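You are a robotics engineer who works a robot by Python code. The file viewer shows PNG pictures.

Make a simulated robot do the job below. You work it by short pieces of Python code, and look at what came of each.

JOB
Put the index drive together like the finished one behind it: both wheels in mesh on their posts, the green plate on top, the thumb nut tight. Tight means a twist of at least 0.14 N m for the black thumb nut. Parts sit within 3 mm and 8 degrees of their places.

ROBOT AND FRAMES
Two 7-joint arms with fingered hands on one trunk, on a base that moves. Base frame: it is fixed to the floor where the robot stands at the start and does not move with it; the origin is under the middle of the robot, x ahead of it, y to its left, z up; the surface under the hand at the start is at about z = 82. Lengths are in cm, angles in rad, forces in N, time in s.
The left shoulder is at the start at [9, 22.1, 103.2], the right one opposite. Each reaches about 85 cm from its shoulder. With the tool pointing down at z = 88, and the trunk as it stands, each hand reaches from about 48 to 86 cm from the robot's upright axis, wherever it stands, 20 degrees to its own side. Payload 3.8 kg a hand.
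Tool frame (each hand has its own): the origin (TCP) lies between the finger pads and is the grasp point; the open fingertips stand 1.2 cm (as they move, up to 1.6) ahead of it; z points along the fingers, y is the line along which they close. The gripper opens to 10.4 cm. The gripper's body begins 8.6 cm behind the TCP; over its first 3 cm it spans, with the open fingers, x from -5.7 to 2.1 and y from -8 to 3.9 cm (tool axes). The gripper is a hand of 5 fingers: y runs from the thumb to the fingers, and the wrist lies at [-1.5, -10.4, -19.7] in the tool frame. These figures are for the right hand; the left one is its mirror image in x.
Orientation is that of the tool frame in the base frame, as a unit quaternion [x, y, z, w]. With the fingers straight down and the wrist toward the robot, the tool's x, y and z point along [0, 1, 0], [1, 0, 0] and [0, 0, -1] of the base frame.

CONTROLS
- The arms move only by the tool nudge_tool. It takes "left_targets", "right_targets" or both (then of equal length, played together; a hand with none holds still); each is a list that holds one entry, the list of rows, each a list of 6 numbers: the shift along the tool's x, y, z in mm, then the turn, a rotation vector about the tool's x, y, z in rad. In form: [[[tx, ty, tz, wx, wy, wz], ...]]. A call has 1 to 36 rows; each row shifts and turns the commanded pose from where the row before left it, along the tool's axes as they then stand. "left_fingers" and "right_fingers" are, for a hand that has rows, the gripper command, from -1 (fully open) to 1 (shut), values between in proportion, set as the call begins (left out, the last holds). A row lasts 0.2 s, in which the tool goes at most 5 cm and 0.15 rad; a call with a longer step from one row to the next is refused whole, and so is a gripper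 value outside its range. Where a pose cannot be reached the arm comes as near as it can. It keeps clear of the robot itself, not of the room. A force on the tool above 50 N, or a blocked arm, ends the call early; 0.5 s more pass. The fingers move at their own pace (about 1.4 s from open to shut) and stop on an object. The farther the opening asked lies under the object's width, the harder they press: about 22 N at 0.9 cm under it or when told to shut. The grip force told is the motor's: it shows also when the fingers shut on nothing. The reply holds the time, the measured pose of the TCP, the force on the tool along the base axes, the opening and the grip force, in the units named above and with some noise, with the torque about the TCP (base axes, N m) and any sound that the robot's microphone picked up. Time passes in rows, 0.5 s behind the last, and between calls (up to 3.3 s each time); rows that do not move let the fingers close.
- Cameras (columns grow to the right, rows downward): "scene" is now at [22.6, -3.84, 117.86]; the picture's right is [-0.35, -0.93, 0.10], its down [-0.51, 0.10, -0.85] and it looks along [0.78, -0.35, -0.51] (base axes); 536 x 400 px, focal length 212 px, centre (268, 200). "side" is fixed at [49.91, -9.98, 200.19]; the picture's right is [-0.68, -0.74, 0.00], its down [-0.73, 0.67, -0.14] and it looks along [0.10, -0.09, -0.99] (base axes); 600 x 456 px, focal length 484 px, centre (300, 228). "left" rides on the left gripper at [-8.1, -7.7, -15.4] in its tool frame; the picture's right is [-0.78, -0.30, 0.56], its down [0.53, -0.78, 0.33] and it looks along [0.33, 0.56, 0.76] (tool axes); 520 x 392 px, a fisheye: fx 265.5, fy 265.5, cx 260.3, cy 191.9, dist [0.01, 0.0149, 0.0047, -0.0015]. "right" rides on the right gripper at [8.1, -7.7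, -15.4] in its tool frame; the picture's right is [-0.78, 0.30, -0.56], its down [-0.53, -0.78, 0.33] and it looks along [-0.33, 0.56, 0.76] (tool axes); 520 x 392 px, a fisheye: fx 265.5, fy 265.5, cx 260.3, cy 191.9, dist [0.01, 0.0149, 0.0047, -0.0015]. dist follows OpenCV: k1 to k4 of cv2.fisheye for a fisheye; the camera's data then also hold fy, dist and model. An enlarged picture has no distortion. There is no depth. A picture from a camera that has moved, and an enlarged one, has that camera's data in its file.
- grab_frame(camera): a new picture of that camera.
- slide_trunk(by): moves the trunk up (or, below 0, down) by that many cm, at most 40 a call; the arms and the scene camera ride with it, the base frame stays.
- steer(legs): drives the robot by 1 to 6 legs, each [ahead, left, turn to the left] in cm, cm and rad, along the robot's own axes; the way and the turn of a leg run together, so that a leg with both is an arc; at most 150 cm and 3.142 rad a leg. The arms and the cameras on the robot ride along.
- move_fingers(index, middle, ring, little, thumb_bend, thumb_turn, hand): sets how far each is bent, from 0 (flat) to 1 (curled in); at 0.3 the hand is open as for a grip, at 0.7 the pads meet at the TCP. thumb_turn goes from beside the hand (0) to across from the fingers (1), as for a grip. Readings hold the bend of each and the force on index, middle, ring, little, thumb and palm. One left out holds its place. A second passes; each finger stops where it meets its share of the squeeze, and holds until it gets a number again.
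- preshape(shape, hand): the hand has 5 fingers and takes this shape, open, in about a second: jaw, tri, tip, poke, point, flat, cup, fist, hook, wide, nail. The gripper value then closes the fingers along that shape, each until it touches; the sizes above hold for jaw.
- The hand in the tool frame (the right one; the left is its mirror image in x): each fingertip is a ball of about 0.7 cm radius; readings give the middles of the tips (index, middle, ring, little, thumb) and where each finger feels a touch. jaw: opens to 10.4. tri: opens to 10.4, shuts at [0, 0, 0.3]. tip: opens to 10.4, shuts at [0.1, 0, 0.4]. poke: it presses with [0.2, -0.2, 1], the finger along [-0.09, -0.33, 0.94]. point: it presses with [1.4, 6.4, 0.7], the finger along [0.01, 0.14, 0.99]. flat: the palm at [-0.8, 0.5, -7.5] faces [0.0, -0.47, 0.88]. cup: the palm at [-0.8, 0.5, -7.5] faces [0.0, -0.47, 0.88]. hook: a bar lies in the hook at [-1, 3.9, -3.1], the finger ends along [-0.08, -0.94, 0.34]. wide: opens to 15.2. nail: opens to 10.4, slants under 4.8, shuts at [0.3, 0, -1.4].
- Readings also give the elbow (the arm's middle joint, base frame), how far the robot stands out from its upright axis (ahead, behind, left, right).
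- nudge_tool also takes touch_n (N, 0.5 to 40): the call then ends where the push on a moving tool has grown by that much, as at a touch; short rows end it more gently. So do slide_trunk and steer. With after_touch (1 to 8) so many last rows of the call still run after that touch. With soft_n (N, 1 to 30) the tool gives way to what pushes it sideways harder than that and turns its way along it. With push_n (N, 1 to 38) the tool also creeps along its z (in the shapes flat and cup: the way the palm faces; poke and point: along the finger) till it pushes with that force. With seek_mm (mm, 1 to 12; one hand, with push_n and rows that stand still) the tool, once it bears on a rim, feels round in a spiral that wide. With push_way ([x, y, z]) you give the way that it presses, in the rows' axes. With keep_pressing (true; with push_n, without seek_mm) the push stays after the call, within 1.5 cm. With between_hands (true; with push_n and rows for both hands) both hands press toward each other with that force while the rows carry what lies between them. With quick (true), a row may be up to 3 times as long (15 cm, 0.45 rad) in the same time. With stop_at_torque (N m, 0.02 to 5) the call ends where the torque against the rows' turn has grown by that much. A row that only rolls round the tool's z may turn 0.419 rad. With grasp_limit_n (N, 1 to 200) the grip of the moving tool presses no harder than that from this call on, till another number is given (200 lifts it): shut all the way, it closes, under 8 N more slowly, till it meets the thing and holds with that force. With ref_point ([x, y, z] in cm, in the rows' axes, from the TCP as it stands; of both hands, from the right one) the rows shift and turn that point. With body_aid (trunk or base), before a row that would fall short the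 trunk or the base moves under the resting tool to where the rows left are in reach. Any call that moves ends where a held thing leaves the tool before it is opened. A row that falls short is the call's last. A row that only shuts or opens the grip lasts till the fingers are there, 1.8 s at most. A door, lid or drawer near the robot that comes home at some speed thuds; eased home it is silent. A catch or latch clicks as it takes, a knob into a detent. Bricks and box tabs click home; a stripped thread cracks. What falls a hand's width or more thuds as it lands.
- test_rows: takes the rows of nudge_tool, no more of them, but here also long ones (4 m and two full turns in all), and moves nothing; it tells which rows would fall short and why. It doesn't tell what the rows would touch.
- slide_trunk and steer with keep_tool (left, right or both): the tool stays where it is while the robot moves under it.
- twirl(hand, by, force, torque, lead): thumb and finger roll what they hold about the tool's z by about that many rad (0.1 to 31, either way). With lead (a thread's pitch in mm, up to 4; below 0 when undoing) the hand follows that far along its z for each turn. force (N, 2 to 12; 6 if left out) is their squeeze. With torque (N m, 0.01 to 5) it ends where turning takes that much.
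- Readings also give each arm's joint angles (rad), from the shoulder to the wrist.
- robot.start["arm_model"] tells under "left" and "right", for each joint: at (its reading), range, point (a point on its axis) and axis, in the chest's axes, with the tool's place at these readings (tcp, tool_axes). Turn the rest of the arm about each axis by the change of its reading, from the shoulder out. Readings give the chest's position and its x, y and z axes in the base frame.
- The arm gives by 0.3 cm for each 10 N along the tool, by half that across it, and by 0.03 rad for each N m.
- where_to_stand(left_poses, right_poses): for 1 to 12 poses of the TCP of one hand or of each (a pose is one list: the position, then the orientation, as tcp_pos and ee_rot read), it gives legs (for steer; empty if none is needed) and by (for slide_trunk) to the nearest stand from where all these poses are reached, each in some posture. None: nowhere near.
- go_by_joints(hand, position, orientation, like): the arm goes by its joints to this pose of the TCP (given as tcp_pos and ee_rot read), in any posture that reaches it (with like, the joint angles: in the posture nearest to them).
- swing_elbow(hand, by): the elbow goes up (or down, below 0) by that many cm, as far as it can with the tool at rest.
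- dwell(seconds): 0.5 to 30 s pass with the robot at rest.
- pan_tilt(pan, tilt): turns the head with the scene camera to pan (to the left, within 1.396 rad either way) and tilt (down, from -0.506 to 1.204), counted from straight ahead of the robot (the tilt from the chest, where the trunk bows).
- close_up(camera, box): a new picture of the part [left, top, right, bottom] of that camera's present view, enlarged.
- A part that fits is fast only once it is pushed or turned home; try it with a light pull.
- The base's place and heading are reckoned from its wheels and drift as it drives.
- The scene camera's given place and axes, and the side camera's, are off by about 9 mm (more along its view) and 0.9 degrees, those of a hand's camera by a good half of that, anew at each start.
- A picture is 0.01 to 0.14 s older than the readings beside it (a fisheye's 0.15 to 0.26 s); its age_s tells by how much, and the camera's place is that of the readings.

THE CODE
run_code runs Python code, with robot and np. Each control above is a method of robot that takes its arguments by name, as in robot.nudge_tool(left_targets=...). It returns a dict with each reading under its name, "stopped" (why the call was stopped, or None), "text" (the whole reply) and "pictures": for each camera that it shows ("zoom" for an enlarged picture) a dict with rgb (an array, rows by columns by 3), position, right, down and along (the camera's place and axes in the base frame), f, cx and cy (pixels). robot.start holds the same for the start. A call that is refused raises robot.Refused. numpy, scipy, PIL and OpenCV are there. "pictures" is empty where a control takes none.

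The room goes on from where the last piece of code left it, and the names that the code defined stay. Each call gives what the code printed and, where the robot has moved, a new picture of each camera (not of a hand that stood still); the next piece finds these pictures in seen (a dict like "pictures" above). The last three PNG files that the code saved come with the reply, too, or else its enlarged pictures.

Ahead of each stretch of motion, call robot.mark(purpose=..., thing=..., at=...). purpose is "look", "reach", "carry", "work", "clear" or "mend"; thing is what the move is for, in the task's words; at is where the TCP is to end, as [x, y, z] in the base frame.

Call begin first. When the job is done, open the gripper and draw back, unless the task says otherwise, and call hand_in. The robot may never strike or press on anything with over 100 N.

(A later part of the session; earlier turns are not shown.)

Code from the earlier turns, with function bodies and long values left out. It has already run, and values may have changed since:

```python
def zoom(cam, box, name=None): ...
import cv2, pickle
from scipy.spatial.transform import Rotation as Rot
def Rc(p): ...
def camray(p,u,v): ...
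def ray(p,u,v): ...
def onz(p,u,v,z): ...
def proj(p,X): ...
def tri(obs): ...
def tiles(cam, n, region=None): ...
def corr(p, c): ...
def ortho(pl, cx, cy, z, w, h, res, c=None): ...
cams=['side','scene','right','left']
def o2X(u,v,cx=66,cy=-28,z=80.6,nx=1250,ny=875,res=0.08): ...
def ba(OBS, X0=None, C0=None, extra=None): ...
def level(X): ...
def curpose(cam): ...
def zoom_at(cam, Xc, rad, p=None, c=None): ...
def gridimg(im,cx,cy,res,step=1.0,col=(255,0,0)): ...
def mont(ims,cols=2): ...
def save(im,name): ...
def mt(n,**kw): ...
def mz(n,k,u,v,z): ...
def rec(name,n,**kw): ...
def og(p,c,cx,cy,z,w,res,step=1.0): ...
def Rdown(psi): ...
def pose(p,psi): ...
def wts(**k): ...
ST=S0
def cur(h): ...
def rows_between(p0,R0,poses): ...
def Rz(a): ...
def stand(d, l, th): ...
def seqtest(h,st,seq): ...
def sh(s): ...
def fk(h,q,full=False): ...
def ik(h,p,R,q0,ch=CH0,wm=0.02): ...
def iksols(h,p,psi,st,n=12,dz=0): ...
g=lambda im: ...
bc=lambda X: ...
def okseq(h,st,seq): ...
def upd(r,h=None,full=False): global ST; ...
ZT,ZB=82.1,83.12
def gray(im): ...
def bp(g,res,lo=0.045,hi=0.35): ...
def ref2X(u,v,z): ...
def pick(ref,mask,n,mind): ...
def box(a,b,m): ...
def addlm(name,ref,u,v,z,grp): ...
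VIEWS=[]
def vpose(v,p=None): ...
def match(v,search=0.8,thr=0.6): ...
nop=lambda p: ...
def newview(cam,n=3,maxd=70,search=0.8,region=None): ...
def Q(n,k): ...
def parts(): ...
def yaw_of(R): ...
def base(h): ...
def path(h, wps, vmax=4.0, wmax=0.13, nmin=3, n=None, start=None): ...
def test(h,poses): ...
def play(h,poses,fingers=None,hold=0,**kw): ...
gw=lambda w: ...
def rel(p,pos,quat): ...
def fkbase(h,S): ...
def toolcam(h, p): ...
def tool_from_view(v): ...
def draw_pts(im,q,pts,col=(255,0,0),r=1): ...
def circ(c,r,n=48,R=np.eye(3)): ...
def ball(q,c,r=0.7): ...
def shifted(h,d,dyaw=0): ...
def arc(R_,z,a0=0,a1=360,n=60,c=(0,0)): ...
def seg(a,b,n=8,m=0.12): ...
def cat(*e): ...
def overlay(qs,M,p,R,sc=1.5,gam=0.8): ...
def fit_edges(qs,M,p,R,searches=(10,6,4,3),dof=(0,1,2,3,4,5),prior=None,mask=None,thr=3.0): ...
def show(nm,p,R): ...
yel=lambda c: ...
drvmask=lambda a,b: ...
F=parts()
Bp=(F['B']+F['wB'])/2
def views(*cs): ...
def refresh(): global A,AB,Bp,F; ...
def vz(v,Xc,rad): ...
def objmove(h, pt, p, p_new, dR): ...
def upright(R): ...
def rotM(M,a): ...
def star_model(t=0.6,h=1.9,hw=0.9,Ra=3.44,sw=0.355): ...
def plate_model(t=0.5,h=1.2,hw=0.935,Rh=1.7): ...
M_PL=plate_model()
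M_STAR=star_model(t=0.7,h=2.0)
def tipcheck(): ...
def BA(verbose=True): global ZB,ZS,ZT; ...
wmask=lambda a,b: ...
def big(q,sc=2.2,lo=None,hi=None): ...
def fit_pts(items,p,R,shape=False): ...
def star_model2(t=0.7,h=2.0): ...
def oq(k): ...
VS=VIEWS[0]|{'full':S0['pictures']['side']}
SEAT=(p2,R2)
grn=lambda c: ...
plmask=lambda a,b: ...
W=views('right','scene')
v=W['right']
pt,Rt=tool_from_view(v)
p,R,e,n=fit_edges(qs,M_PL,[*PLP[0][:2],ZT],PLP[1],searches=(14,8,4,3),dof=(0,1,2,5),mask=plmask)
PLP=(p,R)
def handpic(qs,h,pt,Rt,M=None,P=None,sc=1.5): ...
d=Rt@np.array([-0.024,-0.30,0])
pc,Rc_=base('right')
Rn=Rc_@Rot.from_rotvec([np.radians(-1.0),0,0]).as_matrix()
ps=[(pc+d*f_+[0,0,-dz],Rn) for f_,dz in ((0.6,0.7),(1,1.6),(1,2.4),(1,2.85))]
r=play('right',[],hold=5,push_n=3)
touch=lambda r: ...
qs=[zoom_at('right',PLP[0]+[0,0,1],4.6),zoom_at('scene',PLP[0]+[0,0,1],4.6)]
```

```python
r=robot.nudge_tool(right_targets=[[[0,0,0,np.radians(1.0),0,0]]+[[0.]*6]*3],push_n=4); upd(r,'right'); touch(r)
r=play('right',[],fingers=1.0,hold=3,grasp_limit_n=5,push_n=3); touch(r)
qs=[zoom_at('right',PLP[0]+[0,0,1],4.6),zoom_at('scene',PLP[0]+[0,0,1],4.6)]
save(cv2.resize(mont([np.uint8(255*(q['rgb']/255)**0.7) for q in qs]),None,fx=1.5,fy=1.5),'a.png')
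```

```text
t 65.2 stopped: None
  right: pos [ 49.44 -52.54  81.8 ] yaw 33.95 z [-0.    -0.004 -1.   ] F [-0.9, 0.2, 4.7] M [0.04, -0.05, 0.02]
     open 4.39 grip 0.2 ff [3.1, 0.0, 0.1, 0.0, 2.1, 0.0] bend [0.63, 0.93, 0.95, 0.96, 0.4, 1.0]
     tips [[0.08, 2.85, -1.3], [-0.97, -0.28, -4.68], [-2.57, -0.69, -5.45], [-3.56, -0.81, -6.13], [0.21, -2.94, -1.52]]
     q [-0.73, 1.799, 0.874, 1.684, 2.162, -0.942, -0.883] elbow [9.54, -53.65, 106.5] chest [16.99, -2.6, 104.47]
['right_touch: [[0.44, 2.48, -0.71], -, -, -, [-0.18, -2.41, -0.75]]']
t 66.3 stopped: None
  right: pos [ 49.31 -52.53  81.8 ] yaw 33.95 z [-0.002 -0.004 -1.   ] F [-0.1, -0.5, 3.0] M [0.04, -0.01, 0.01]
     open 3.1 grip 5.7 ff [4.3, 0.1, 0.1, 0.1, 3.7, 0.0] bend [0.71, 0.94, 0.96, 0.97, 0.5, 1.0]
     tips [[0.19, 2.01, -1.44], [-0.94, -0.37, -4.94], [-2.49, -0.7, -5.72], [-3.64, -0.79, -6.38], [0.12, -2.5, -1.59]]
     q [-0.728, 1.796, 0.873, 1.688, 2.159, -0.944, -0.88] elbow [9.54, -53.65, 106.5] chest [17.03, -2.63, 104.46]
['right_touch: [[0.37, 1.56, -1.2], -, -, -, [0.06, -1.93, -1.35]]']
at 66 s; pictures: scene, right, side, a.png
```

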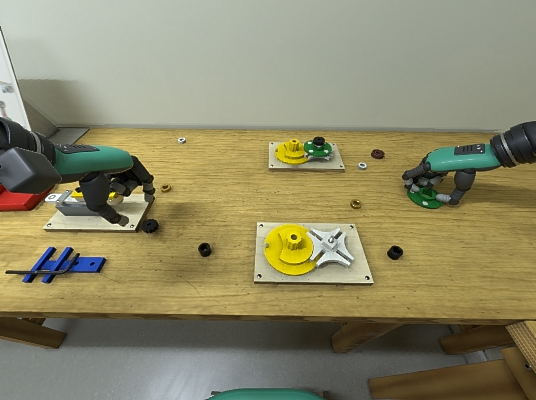

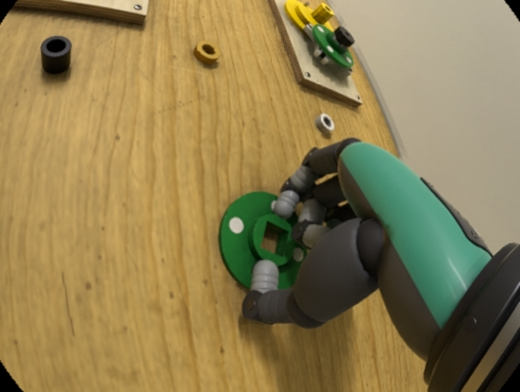

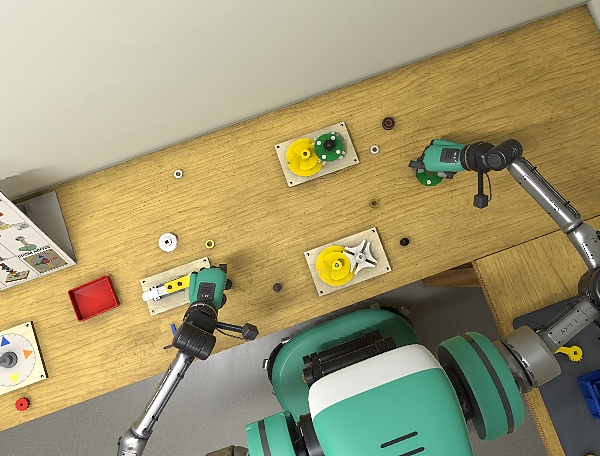

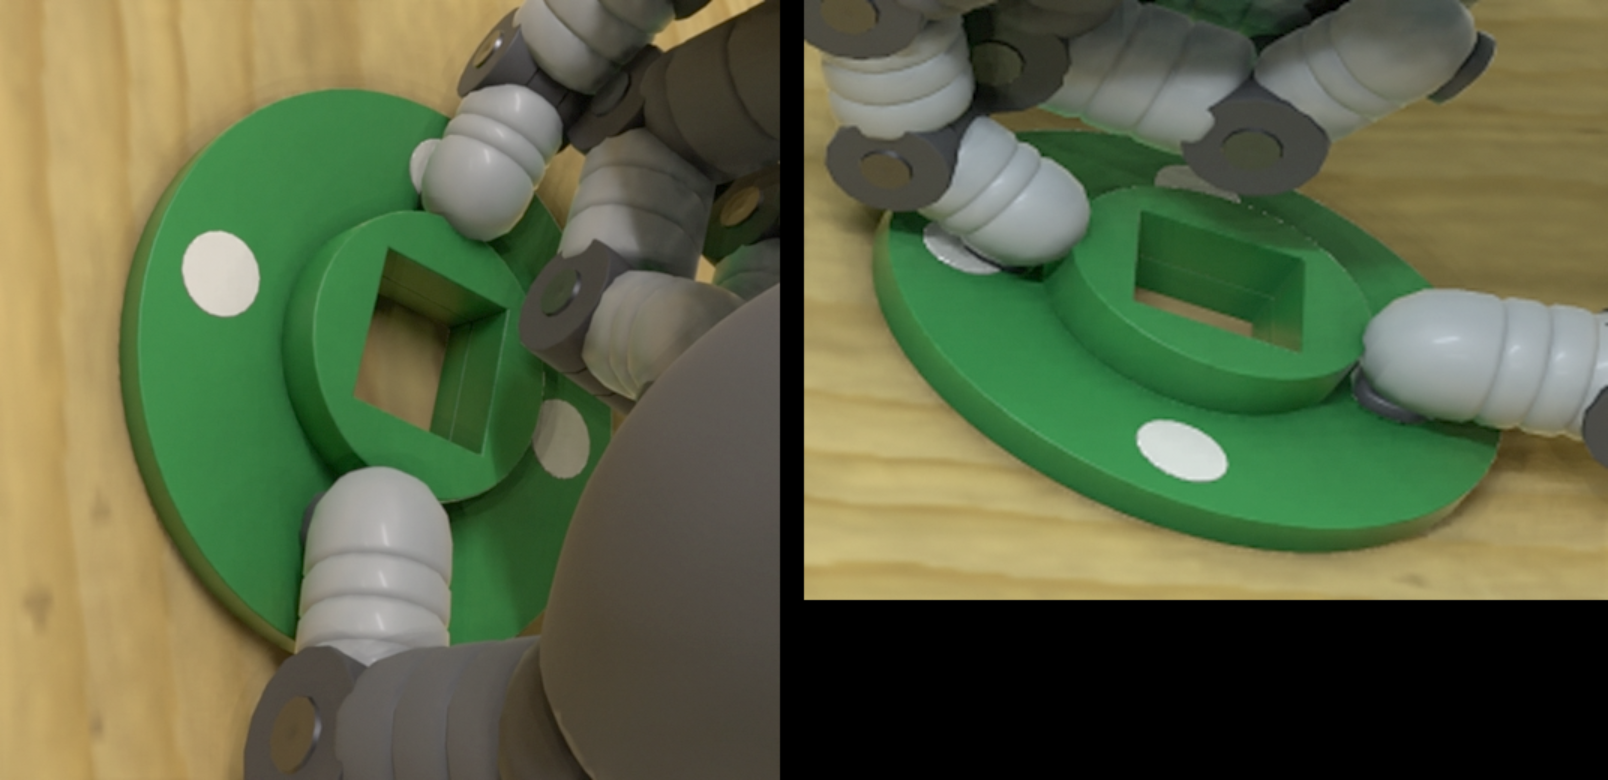

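```python
ps=[shifted('right',[0,0,dz]) for dz in (0.8,1.6)]
r=play('right',ps,hold=2); touch(r)
W=views('right','scene'); refresh(); v=W['right']; pt,Rt=tool_from_view(v); print('tool',pt,yaw_of(Rt),Rt[:,2],v['n'][:3])
qs=[vz(v,PLP[0]+[0,0,2],4.8),vz(W['scene'],PLP[0]+[0,0,2],4.8)]
p,R,e,n=fit_edges(qs,M_PL,pt+Rt@np.array([0.12,-0.22,-0.15]),PLP[1],searches=(20,14,8,4,3),mask=plmask); show('plate',p,R); print(e,n,Rt.T@(p-pt))
save(overlay(qs,M_PL,p,R,sc=1.5),'a.png')
```

```text
t 67.5 stopped: None
  right: pos [ 49.28 -52.49  83.33] yaw 33.95 z [-0.005 -0.002 -1.   ] F [-0.9, -0.1, 0.3] M [0.01, -0.02, -0.04]
     open 2.91 grip 4.8 ff [5.4, 0.0, 0.1, 0.1, 5.0, 0.1] bend [0.71, 1.0, 1.0, 1.0, 0.5, 1.0]
     tips [[0.23, 2.0, -1.39], [-0.9, -0.3, -5.68], [-2.55, -0.64, -6.29], [-3.68, -0.51, -6.92], [0.17, -2.33, -1.41]]
     q [-0.696, 1.794, 0.881, 1.688, 2.155, -0.981, -0.86] elbow [9.25, -53.5, 106.93] chest [17.03, -2.65, 104.46]
     cmd [ 49.31 -52.53  83.4 ] err [-0.03  0.04 -0.07]
['right_touch: [[0.28, 1.59, -1.35], -, -, -, [0.17, -1.79, -1.27]]']
right tiles 5 matched 31
scene tiles 8 matched 80
tool [ 49.389 -52.405  83.309] 33.97748855938694 [-0.002 -0.002 -1.   ] [-0.024  0.011  0.006]
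plate pos [ 49.183 -52.452  83.378] heading 39.87 axis [0.004 0.01  1.   ]
0.38070723602357315 260 [ 0.076 -0.198 -0.068]
at 68 s; pictures: scene, right, side, a.png
```

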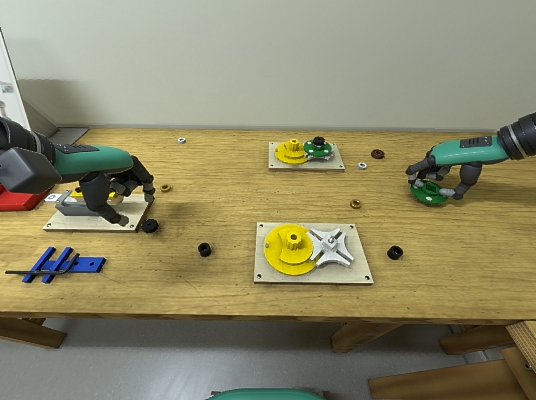

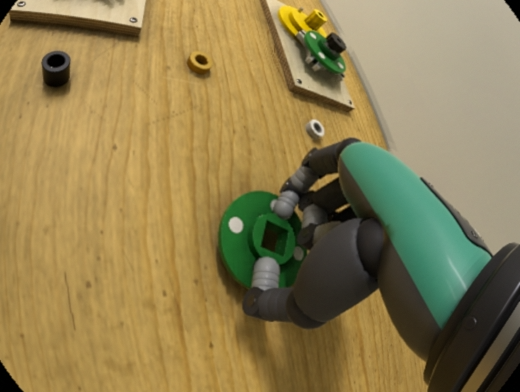

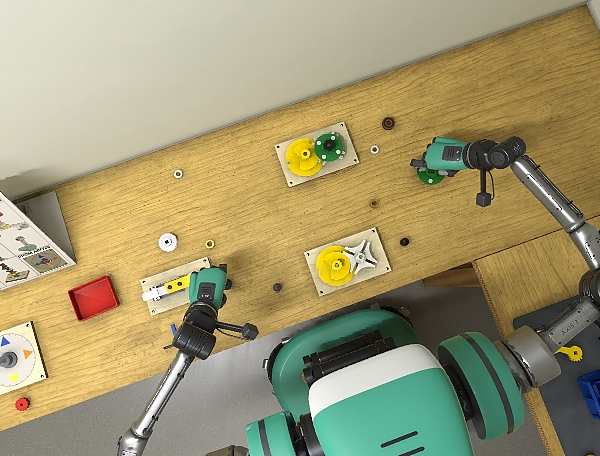

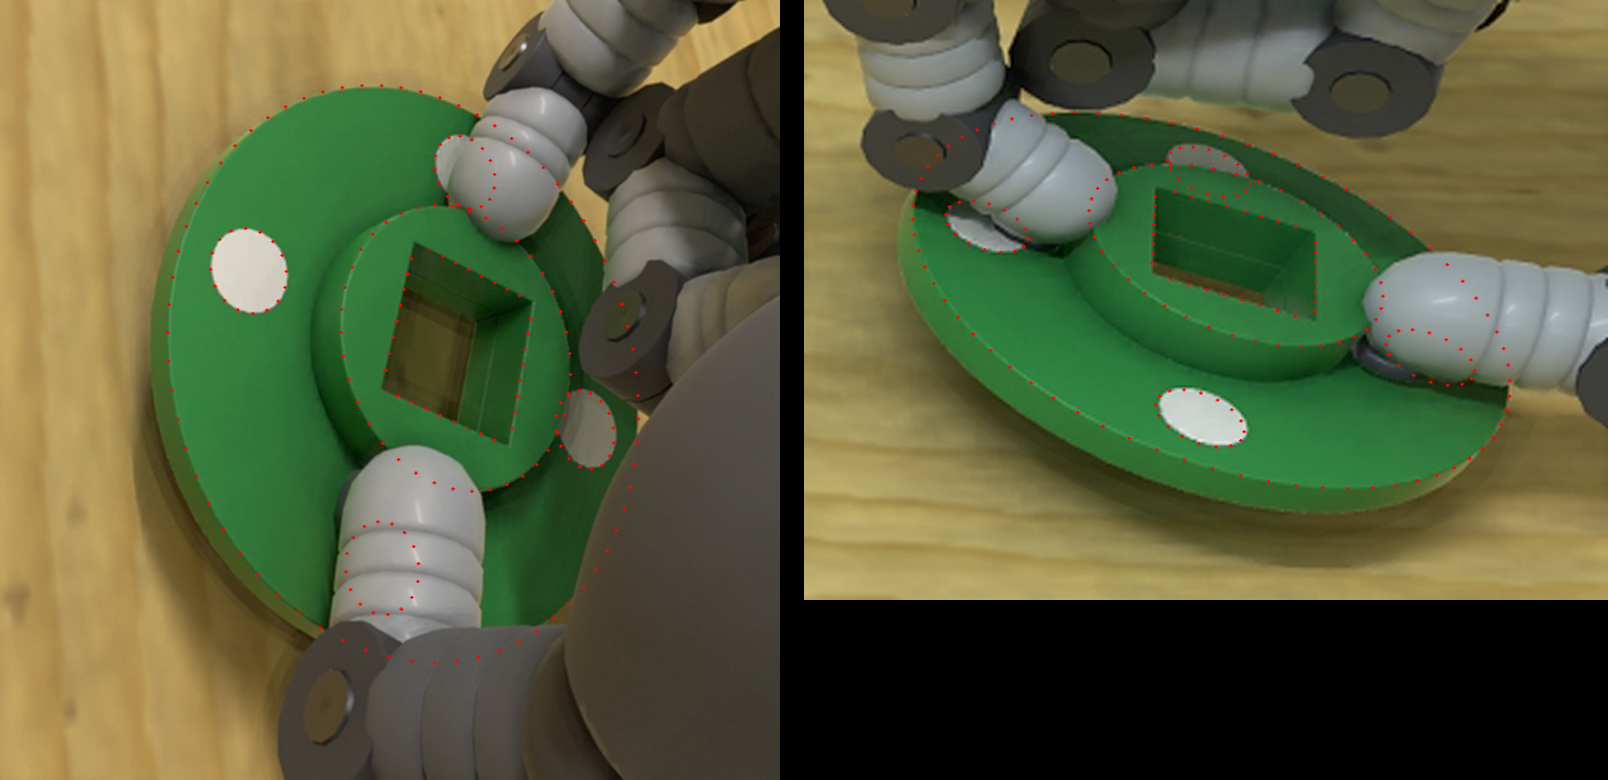

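```python
INH=(Rt.T@(p-pt),Rt.T@R); hd=np.degrees(np.arctan2(R[1,0],R[0,0]))
HUB=SEAT[0]+SEAT[1]@[0,0,2.0]; print(HUB,Bp)
dR=Rz(23.3-hd)@upright(R)
pe,Re=objmove('right',pt,p,[HUB[0],HUB[1],88.1],dR); p0,R0=base('right')
ps=path('right',[(p0+[-0.6,4,3.0],Rz(-2.5)@R0),(pe+[0.8,-6,0.6],Rz(3)@Re),(pe,Re)],vmax=3.2)
print(np.array([np.r_[p_,yaw_of(R_)] for p_,R_ in ps]))
tt=test('right',ps+[(pe-[0,0,3.6],Re)]); print(tt.split('\n')[0])
if tt.startswith('every'):
    robot.mark(purpose='carry',thing='green plate',at=[float(pe[0]),float(pe[1]),84.8])
    r=play('right',ps,hold=2); touch(r)
```

```text
[ 45.504 -24.909  86.011] [ 45.536 -24.932  85.633]
[[ 49.189 -51.75   84.14   33.463]
 [ 48.943 -50.132  85.555  32.453]
 [ 48.579 -47.595  86.654  30.856]
 [ 48.211 -44.878  87.287  29.089]
 [ 47.854 -42.134  87.795  27.276]
 [ 47.502 -39.371  88.192  25.46 ]
 [ 47.151 -36.594  88.481  23.678]
 [ 46.796 -33.809  88.661  21.965]
 [ 46.433 -31.019  88.724  20.364]
 [ 46.063 -28.235  88.563  18.911]
 [ 45.779 -26.108  88.288  17.878]
 [ 45.637 -25.047  88.124  17.379]]
right hand would fall short: row 13 (row 13: joint 4 at its end (1 is at the shoulder); short by 3.6 cm and 0.0 rad; the last pose is in reach with the trunk moved by 5.0 cm; with body_aid the robot looks for a place from which the rows are in reach)
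at 68 s; pictures: scene, side
```

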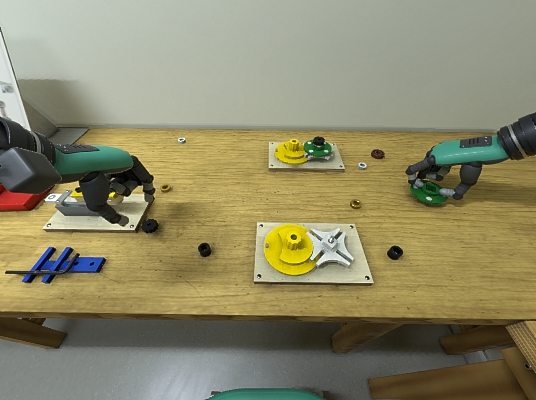

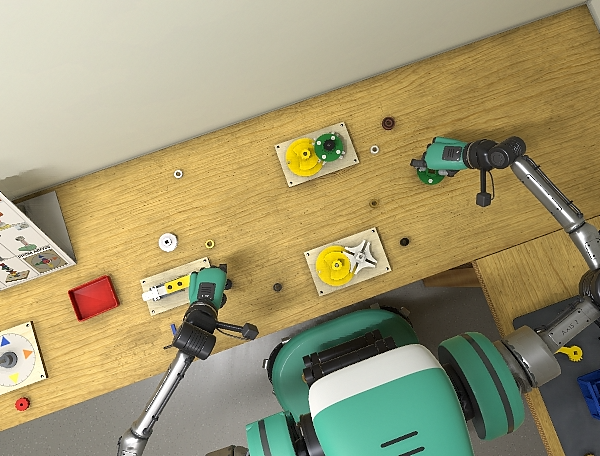

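```python
dR=Rz(113.3-hd)@upright(R)
pe,Re=objmove('right',pt,p,[HUB[0],HUB[1],88.1],dR)
ps=path('right',[(p0+[-0.6,4,3.0],Rz(9)@R0),(pe+[0.8,-5.5,0.6],Rz(-12)@Re),(pe,Re)],vmax=3.2,wmax=0.125)
print(np.array([np.r_[p_,yaw_of(R_)] for p_,R_ in ps]))
tt=test('right',ps+[(pe-[0,0,2],Re),(pe-[0,0,3.8],Re),(pe-[0,0,3.8],Rz(5)@Re)]); print(tt)
if tt.startswith('every'):
    robot.mark(purpose='carry',thing='green plate',at=[float(pe[0]),float(pe[1]),84.8])
    r=play('right',ps,hold=2); touch(r)
```

```text
[[ 49.179 -51.671  84.172  35.793]
 [ 48.915 -49.924  85.679  39.652]
 [ 48.532 -47.282  86.711  46.126]
 [ 48.192 -44.837  87.267  52.887]
 [ 47.886 -42.569  87.709  59.648]
 [ 47.596 -40.383  88.06   66.409]
 [ 47.308 -38.209  88.332  73.169]
 [ 47.013 -35.981  88.531  79.929]
 [ 46.696 -33.636  88.661  86.69 ]
 [ 46.346 -31.097  88.72   93.451]
 [ 45.939 -28.24   88.594 100.173]
 [ 45.605 -25.961  88.29  105.014]
 [ 45.438 -24.823  88.124 107.379]]
every row is in reach
right fingertips at the last pose, as now bent (base frame): [[44.5, -23.0, 85.6], [46.4, -24.8, 89.9], [48.0, -24.4, 90.5], [49.2, -24.0, 91.1], [46.2, -27.1, 85.7]]
t 70.6 stopped: None
  right: pos [ 45.56 -24.81  87.99] yaw 107.38 z [-0.004 -0.001 -1.   ] F [-0.1, -0.3, -1.0] M [-0.02, 0.0, 0.0]
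     open 2.89 grip 4.9 ff [5.3, 0.0, 0.1, 0.0, 5.4, 0.1] bend [0.71, 1.0, 1.0, 1.0, 0.5, 1.0]
     tips [[0.23, 2.0, -1.39], [-0.9, -0.3, -5.68], [-2.55, -0.64, -6.29], [-3.68, -0.51, -6.92], [0.17, -2.33, -1.41]]
     q [-0.756, 2.276, 1.103, 1.967, 2.512, -1.251, -1.426] elbow [21.94, -50.73, 112.66] chest [17.09, -2.54, 104.27]
     cmd [ 45.438 -24.823  88.124] err [ 0.122  0.013 -0.134]
['right_touch: [[0.16, 1.57, -1.24], -, -, -, [-0.08, -1.82, -0.89]]']
at 71 s; pictures: scene, right, side
```

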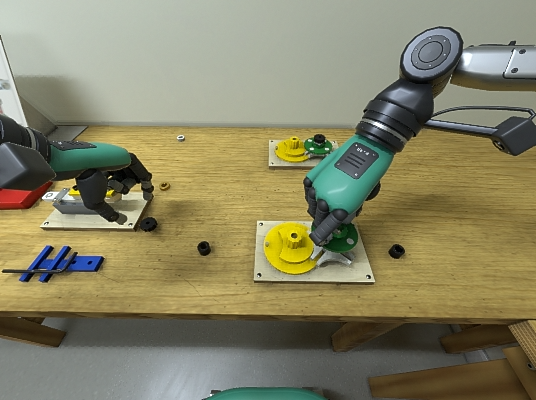

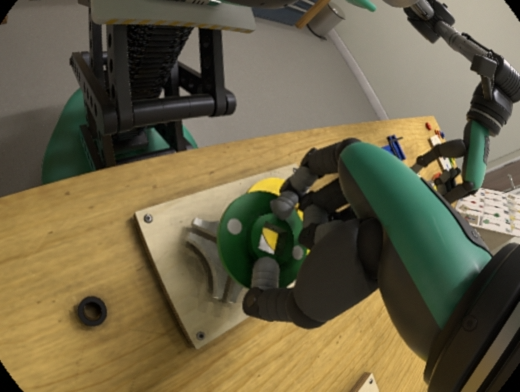

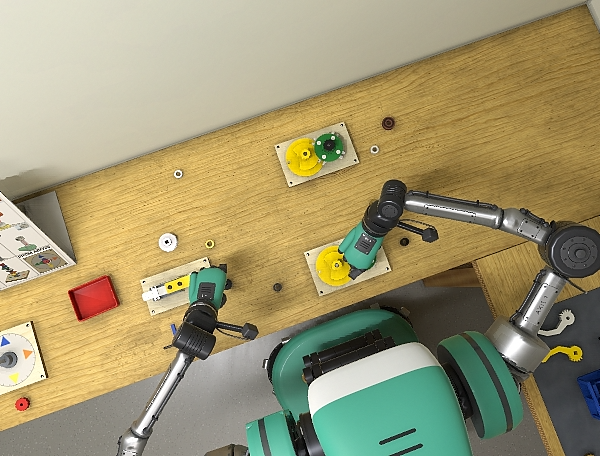

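```python
W=views('right','scene'); refresh(); v=W['right']; pt,Rt=tool_from_view(v); print('tool',pt,yaw_of(Rt),Rt[:,2],v['n'][:3],Bp)
p,R=pt+Rt@INH[0],Rt@INH[1]; show('pred',p,R)
qs=[vz(W[c],p+[0,0,0.5],4.6) for c in ('right','scene')]
p,R,e,n=fit_edges(qs,M_PL,p,R,searches=(10,6,4,3),mask=plmask,thr=2); show('plate',p,R); print(e,n,Rt.T@(p-pt))
save(overlay(qs,M_PL,p,R,sc=1.5,gam=0.6),'a.png')
q2=[vz(W[c],SEAT[0]+[0,0,0.5],5.2) for c in ('right','scene')]
ps_,Rs_,e,n=fit_edges(q2,M_STAR,*SEAT,searches=(3,2),thr=2,dof=(0,1,5),mask=lambda a,b:~(grn(a)|grn(b))); show('star',ps_,Rs_); print(e,n)
save(overlay(q2,M_STAR,*SEAT,sc=1.5,gam=0.6),'b.png')
```

```text
right tiles 4 matched 18
scene tiles 7 matched 68
tool [ 45.578 -24.74   88.04 ] 107.47555285489115 [-0.005  0.002 -1.   ] [-0.027 -0.15  -0.16 ] [ 45.55  -24.925  85.629]
pred pos [ 45.565 -24.952  88.107] heading 113.37 axis [-0.002  0.002  1.   ]
plate pos [ 45.593 -24.824  87.87 ] heading 114.88 axis [ 0.007 -0.08   0.997]
0.35869207624852384 213 [ 0.01  -0.085  0.17 ]
star pos [ 45.494 -24.956  84.011] heading -66.81 axis [0.004 0.015 1.   ]
0.32566606126686515 107
at 71 s; pictures: a.png, b.png
```

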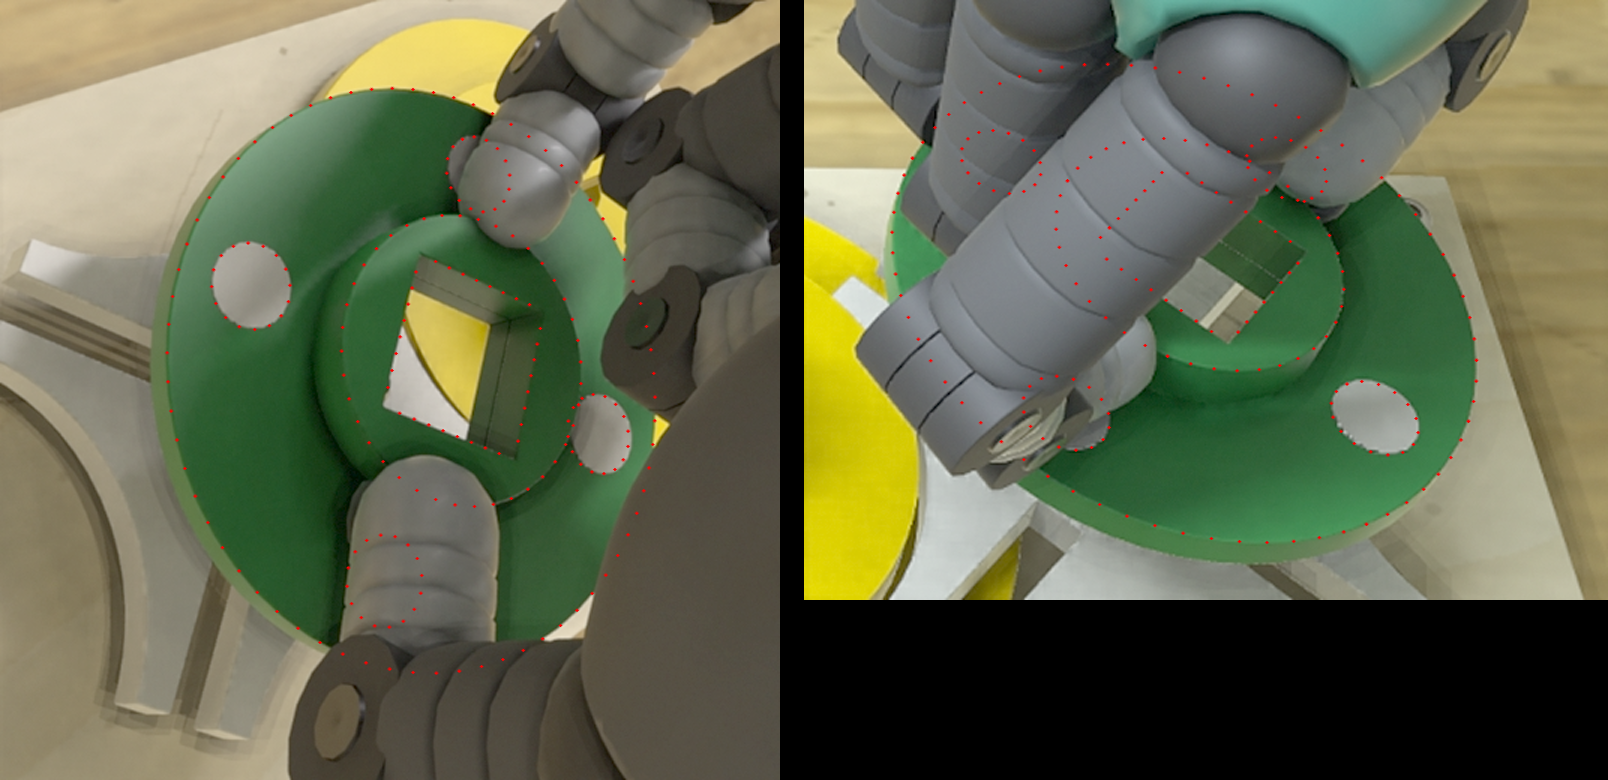

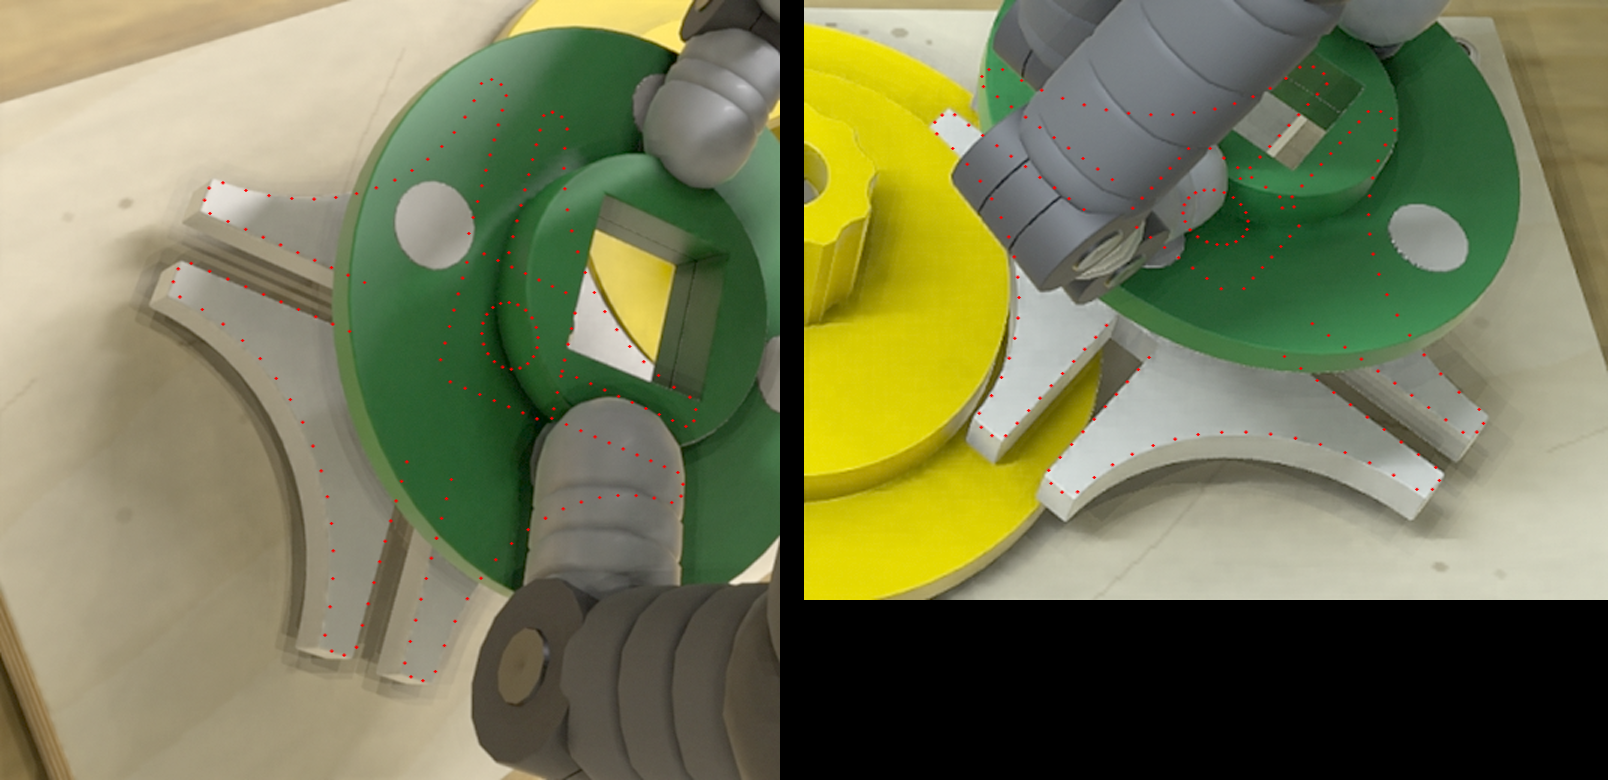

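```python
VIEWS[:]=[x for x in VIEWS if x is not W['right']] if np.linalg.norm(v['n'][:3])>0.25 else VIEWS
HUB=np.array([45.505,-24.925,86.01]); HUB[:2]+=Bp[:2]-[45.543,-24.928]
Ru=upright(R); hd=np.degrees(np.arctan2((Ru@R)[1,0],(Ru@R)[0,0])); dR=Rz(113.25-hd)@Ru
rv=Rot.from_matrix(dR).as_rotvec()
ps=[objmove('right',pt,p,np.r_[p[:2]+(HUB[:2]-p[:2])*f_,z],Rot.from_rotvec(rv*f_).as_matrix()) for f_,z in ((0.4,87.65),(0.8,87.25),(1,86.75),(1,86.4),(1,86.25))]
tt=test('right',ps+[(ps[-1][0]-[0,0,1.7],ps[-1][1])]); print(tt.split('\n')[0])
if tt.startswith('every'):
    r=play('right',ps,hold=1); touch(r)
    INH=(Rt.T@(p-pt),Rt.T@R)
    W=views('right','scene'); refresh(); v=W['right']; pt,Rt=tool_from_view(v); print('tool',pt,yaw_of(Rt),Rt[:,2],v['n'][:3],Bp)
    p,R=pt+Rt@INH[0],Rt@INH[1]; show('pred',p,R)
    qs=[vz(W[c],p+[0,0,0.5],4.8) for c in ('right','scene')]
    p,R,e,n=fit_edges(qs,M_PL,p,R,searches=(10,6,4,3),mask=plmask,thr=2); show('plate',p,R); print(e,n,Rt.T@(p-pt),HUB)
    save(overlay(qs,M_PL,p,R,sc=1.5,gam=0.6),'a.png')
```

```text
every row is in reach
t 72.2 stopped: None
  right: pos [ 45.37 -24.73  86.44] yaw 105.8 z [ 0.002 -0.076 -0.997] F [-0.3, -0.1, -0.7] M [0.0, 0.01, -0.03]
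     open 2.89 grip 5.6 ff [5.3, 0.0, 0.0, 0.0, 5.2, 0.0] bend [0.71, 1.0, 1.0, 1.0, 0.5, 1.0]
     tips [[0.23, 2.0, -1.39], [-0.9, -0.3, -5.68], [-2.55, -0.64, -6.29], [-3.68, -0.51, -6.92], [0.17, -2.33, -1.41]]
     q [-0.737, 2.297, 1.066, 2.007, 2.44, -1.203, -1.356] elbow [22.33, -50.24, 112.87] chest [17.1, -2.54, 104.27]
     cmd [ 45.359 -24.907  86.496] err [ 0.011  0.177 -0.056]
['right_touch: [[0.16, 1.56, -1.22], -, -, -, [-0.02, -1.77, -0.91]]']
right tiles 5 matched 18
scene tiles 7 matched 66
tool [ 45.384 -24.751  86.521] 105.8643770443849 [ 0.003 -0.073 -0.997] [ 0.032 -0.115  0.021] [ 45.557 -24.93   85.628]
pred pos [ 45.398 -24.847  86.358] heading 113.19 axis [-0.003 -0.004  1.   ]
plate pos [ 45.38  -24.862  86.4  ] heading 113.19 axis [ 0.001 -0.004  1.   ]
0.4196462246680439 214 [ 0.032 -0.097  0.129] [ 45.512 -24.922  86.01 ]
at 72 s; pictures: scene, right, side, a.png
```

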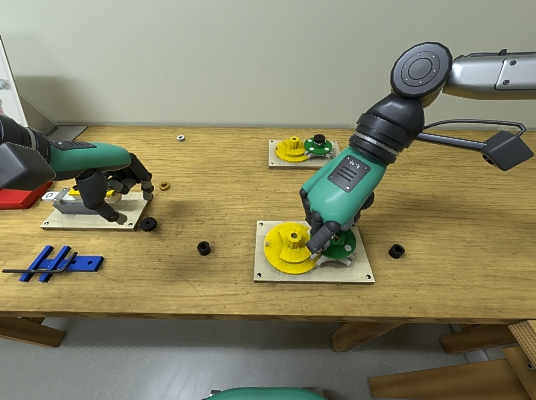

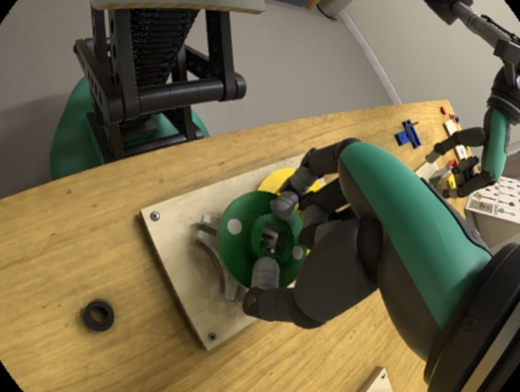

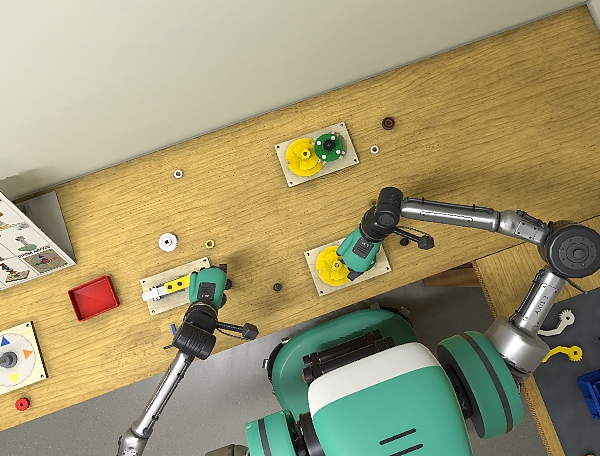

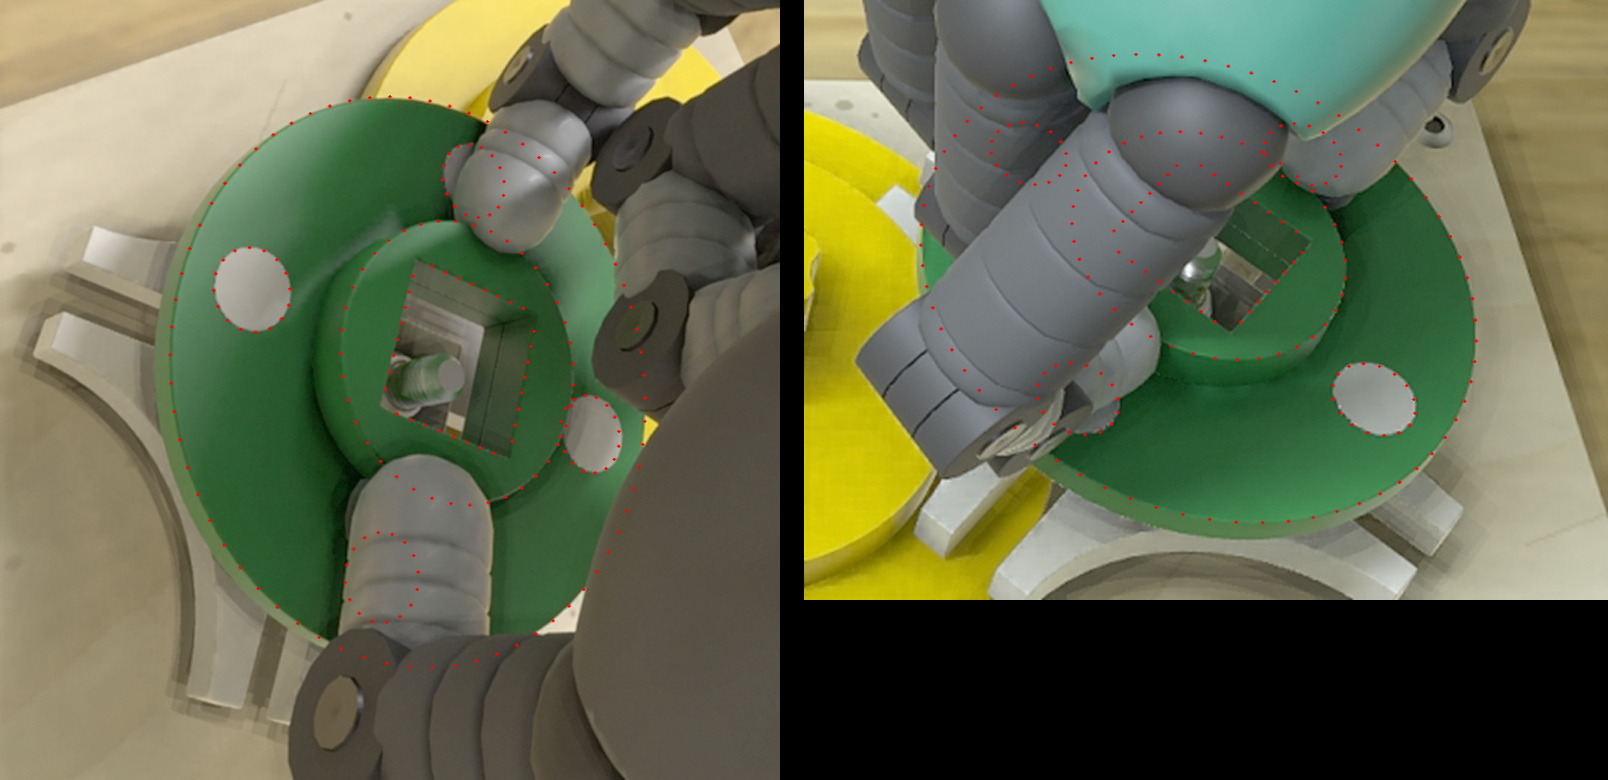

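```python
print(proj(qs[0],F['B'])*1.5, onz(qs[0],447/1.5,376/1.5,F['B'][2]),F['B'])
dR=Rz(0.05)@upright(R)
ps=[objmove('right',pt,p,[HUB[0],HUB[1],z],dR) for z in (86.33,86.25,86.15,86.05,85.95,85.8,85.6,85.35,85.1,84.92,84.8,84.7,84.6,84.5)]
r=play('right',ps,touch_n=2.0); touch(r)
```

```text
[[453.149 375.873]] [ 45.488 -24.988  87.243] [ 45.555 -24.925  87.243]
t 75.0 stopped: stopped in row 12 (right hand): the force on the tool changed by as much as was asked; the commanded pose now lies on the row's line, as far along as the tool got
  right: pos [ 45.5  -24.99  85.14] yaw 105.8 z [ 0.002 -0.076 -0.997] F [-0.3, 1.1, 0.9] M [-0.02, -0.02, 0.0]
     open 2.76 grip 4.9 ff [5.2, 0.1, 0.1, 0.0, 5.1, 0.0] bend [0.71, 1.0, 1.0, 1.0, 0.5, 1.0]
     tips [[0.23, 2.0, -1.39], [-0.9, -0.3, -5.68], [-2.51, -0.43, -6.43], [-3.68, -0.51, -6.92], [0.16, -2.4, -1.43]]
     q [-0.757, 2.302, 1.051, 2.005, 2.421, -1.18, -1.368] elbow [22.5, -50.11, 112.3] chest [17.1, -2.54, 104.26]
['right_touch: [[0.15, 1.59, -0.97], -, -, -, [-0.07, -1.85, -0.74]]']
at 75 s; pictures: scene, right, side
```

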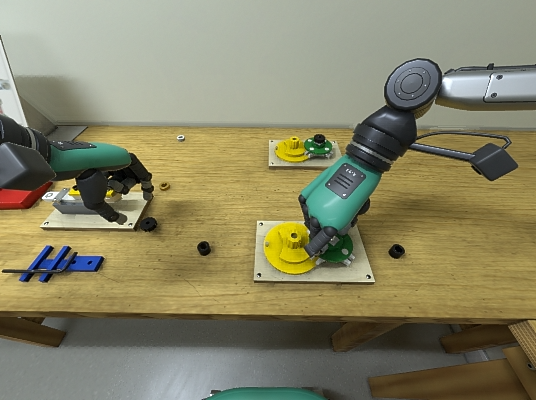

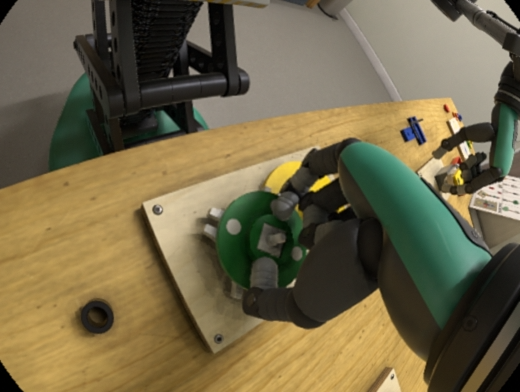

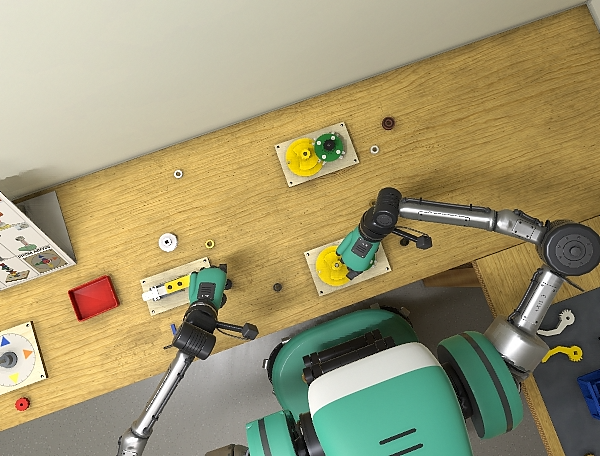

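```python
INH=(Rt.T@(p-pt),Rt.T@R)
W=views('right','scene'); refresh(); v=W['right']; pt,Rt=tool_from_view(v); print('tool',pt,yaw_of(Rt),Rt[:,2],v['n'][:3],Bp)
p,R=pt+Rt@INH[0],Rt@INH[1]; show('pred',p,R)
qs=[vz(W[c],p+[0,0,0.5],4.8) for c in ('right','scene')]
p,R,e,n=fit_edges(qs,M_PL,p,R,searches=(10,6,4,3),mask=plmask,thr=2); show('plate',p,R); print(e,n,Rt.T@(p-pt),HUB)
save(overlay(qs,M_PL,p,R,sc=1.5,gam=0.6),'a.png')
mn=mt('model',side=(381,181),scene=(976,153),right=(381,824),left=(905,734))[0]; print('model nut top',mn)
qm=[Q('model',k) for k in cams]
pm,Rm,e,n=fit_edges(qm,M_PL,[mn[0],mn[1],84.85],Rz(22.5),searches=(8,5,3),mask=plmask); show('model plate',pm,Rm); print(e,n)
```

```text
right tiles 5 matched 13
scene tiles 7 matched 66
tool [ 45.523 -24.825  85.143] 105.86156541122584 [ 0.004 -0.076 -0.997] [ 0.021 -0.013 -0.069] [ 45.557 -24.928  85.627]
pred pos [ 45.52  -24.937  85.022] heading 113.19 axis [ 0.    -0.001  1.   ]
plate pos [ 45.517 -24.949  84.947] heading 112.57 axis [ 0.014 -0.049  0.999]
0.4261649389853728 214 [ 0.036 -0.103  0.205] [ 45.512 -24.922  86.01 ]
model nut top [ 70.12  -37.332  87.587]
model plate pos [ 70.152 -37.385  84.896] heading 22.32 axis [0.001 0.002 1.   ]
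0.35770793048446764 595
at 75 s; pictures: a.png
```

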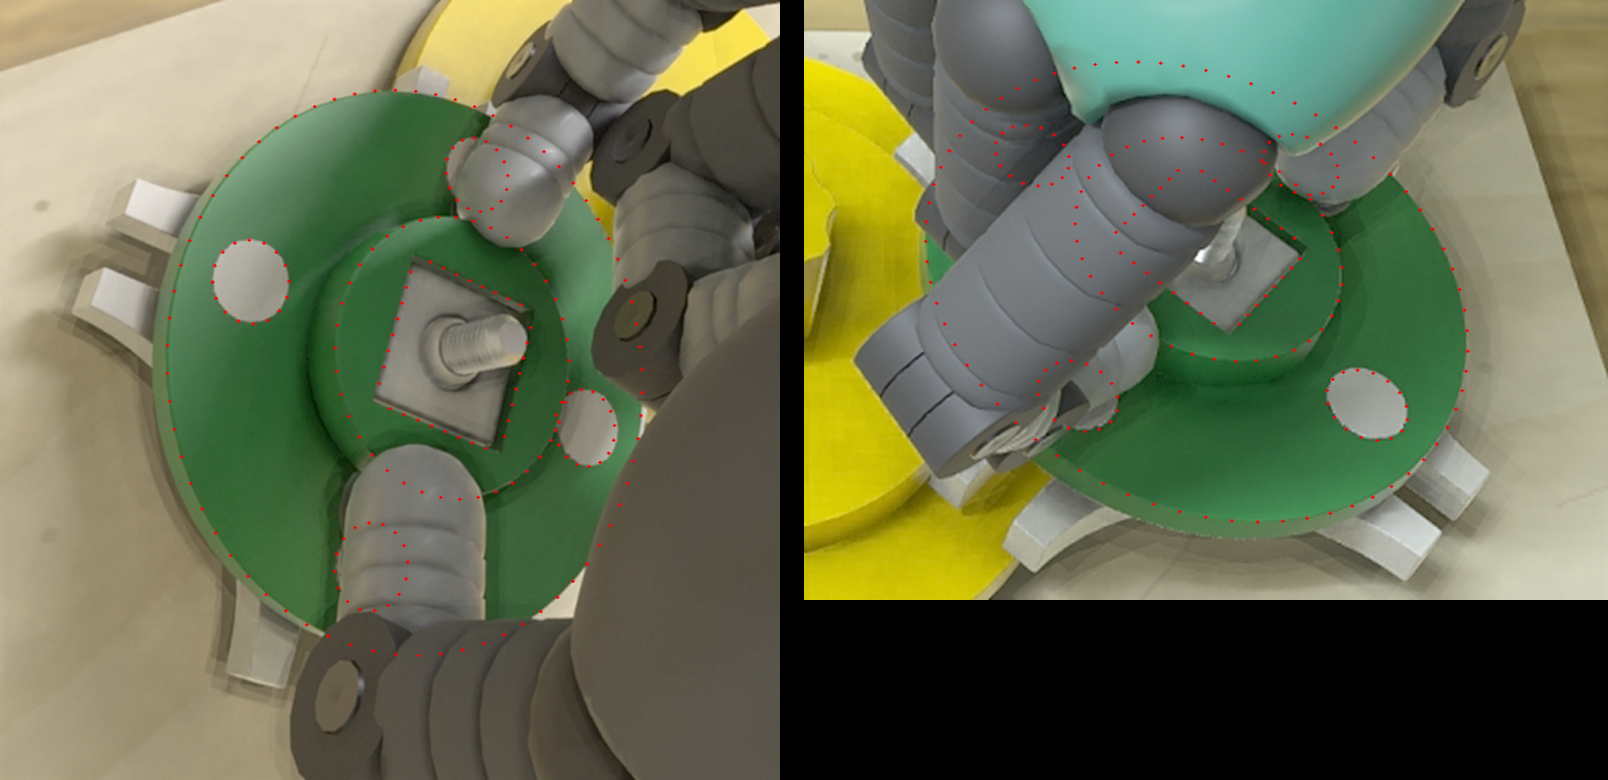

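```python
p0,R0=base('right')
ps=[(p0,R0)]+path('right',[(p0+[0,-0.2,4.5],R0),([46,-44,97],95)],vmax=3.8)
tt=test('right',ps); print(len(ps),tt.split('\n')[0])
if tt.startswith('every'):
    robot.mark(purpose='clear',thing='green plate',at=[46,-44,97])
    r=play('right',ps,fingers=gw(4.3))
    W=views('left','scene'); refresh()
    qs=[vz(W['scene'],p+[0,0,0.5],4.8),vz(VS,p+[0,0,0.5],4.8)]
    p,R,e,n=fit_edges(qs,M_PL,[HUB[0],HUB[1],84.9],Rz(113),searches=(10,6,4,3),mask=plmask,thr=2); show('plate',p,R); print(e,n)
    save(overlay(qs,M_PL,p,R,sc=1.4,gam=0.8),'a.png')
    v=W['left']; pt,Rt=tool_from_view(v); print('tool',pt,yaw_of(Rt),Rt[:,2],v['n'][:3],F['nut'])
    qn=[vz(v,F['nut'],2.6),Q('nut','side'),Q('nut','scene')]
    save(mont([big(q,1.3,0,110) for q in qn]),'b.png')
```

```text
10 every row is in reach
t 78.3 stopped: None
  right: pos [ 46.04 -43.82  96.84] yaw 95.16 z [-0.002 -0.    -1.   ] F [-0.1, -0.4, 0.0] M [0.03, -0.01, 0.02]
     open 4.31 grip 0.2 ff [0.0, 0.1, 0.0, 0.0, 0.1, 0.1] bend [0.63, 0.93, 0.95, 0.96, 0.4, 1.0]
     tips [[0.1, 2.81, -1.37], [-1.0, -0.31, -4.73], [-2.49, -0.67, -5.51], [-3.55, -0.73, -6.29], [0.14, -3.03, -1.39]]
     q [-0.609, 2.075, 1.065, 1.541, 2.527, -1.696, -1.557] elbow [15.93, -52.11, 112.17] chest [17.1, -2.54, 104.27]
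     cmd [ 46. -44.  97.] err [ 0.04  0.18 -0.16]
left tiles 5 matched 66
scene tiles 7 matched 80
plate pos [ 45.554 -25.     84.905] heading 112.76 axis [ 0.003 -0.004  1.   ]
0.3265226317116253 357
tool [62.057  3.073 88.437] -44.74380920710421 [ 0.003 -0.002 -1.   ] [-0.002  0.118 -0.078] [62.171  2.989 83.373]
at 78 s; pictures: scene, right, side, a.png, b.png
```

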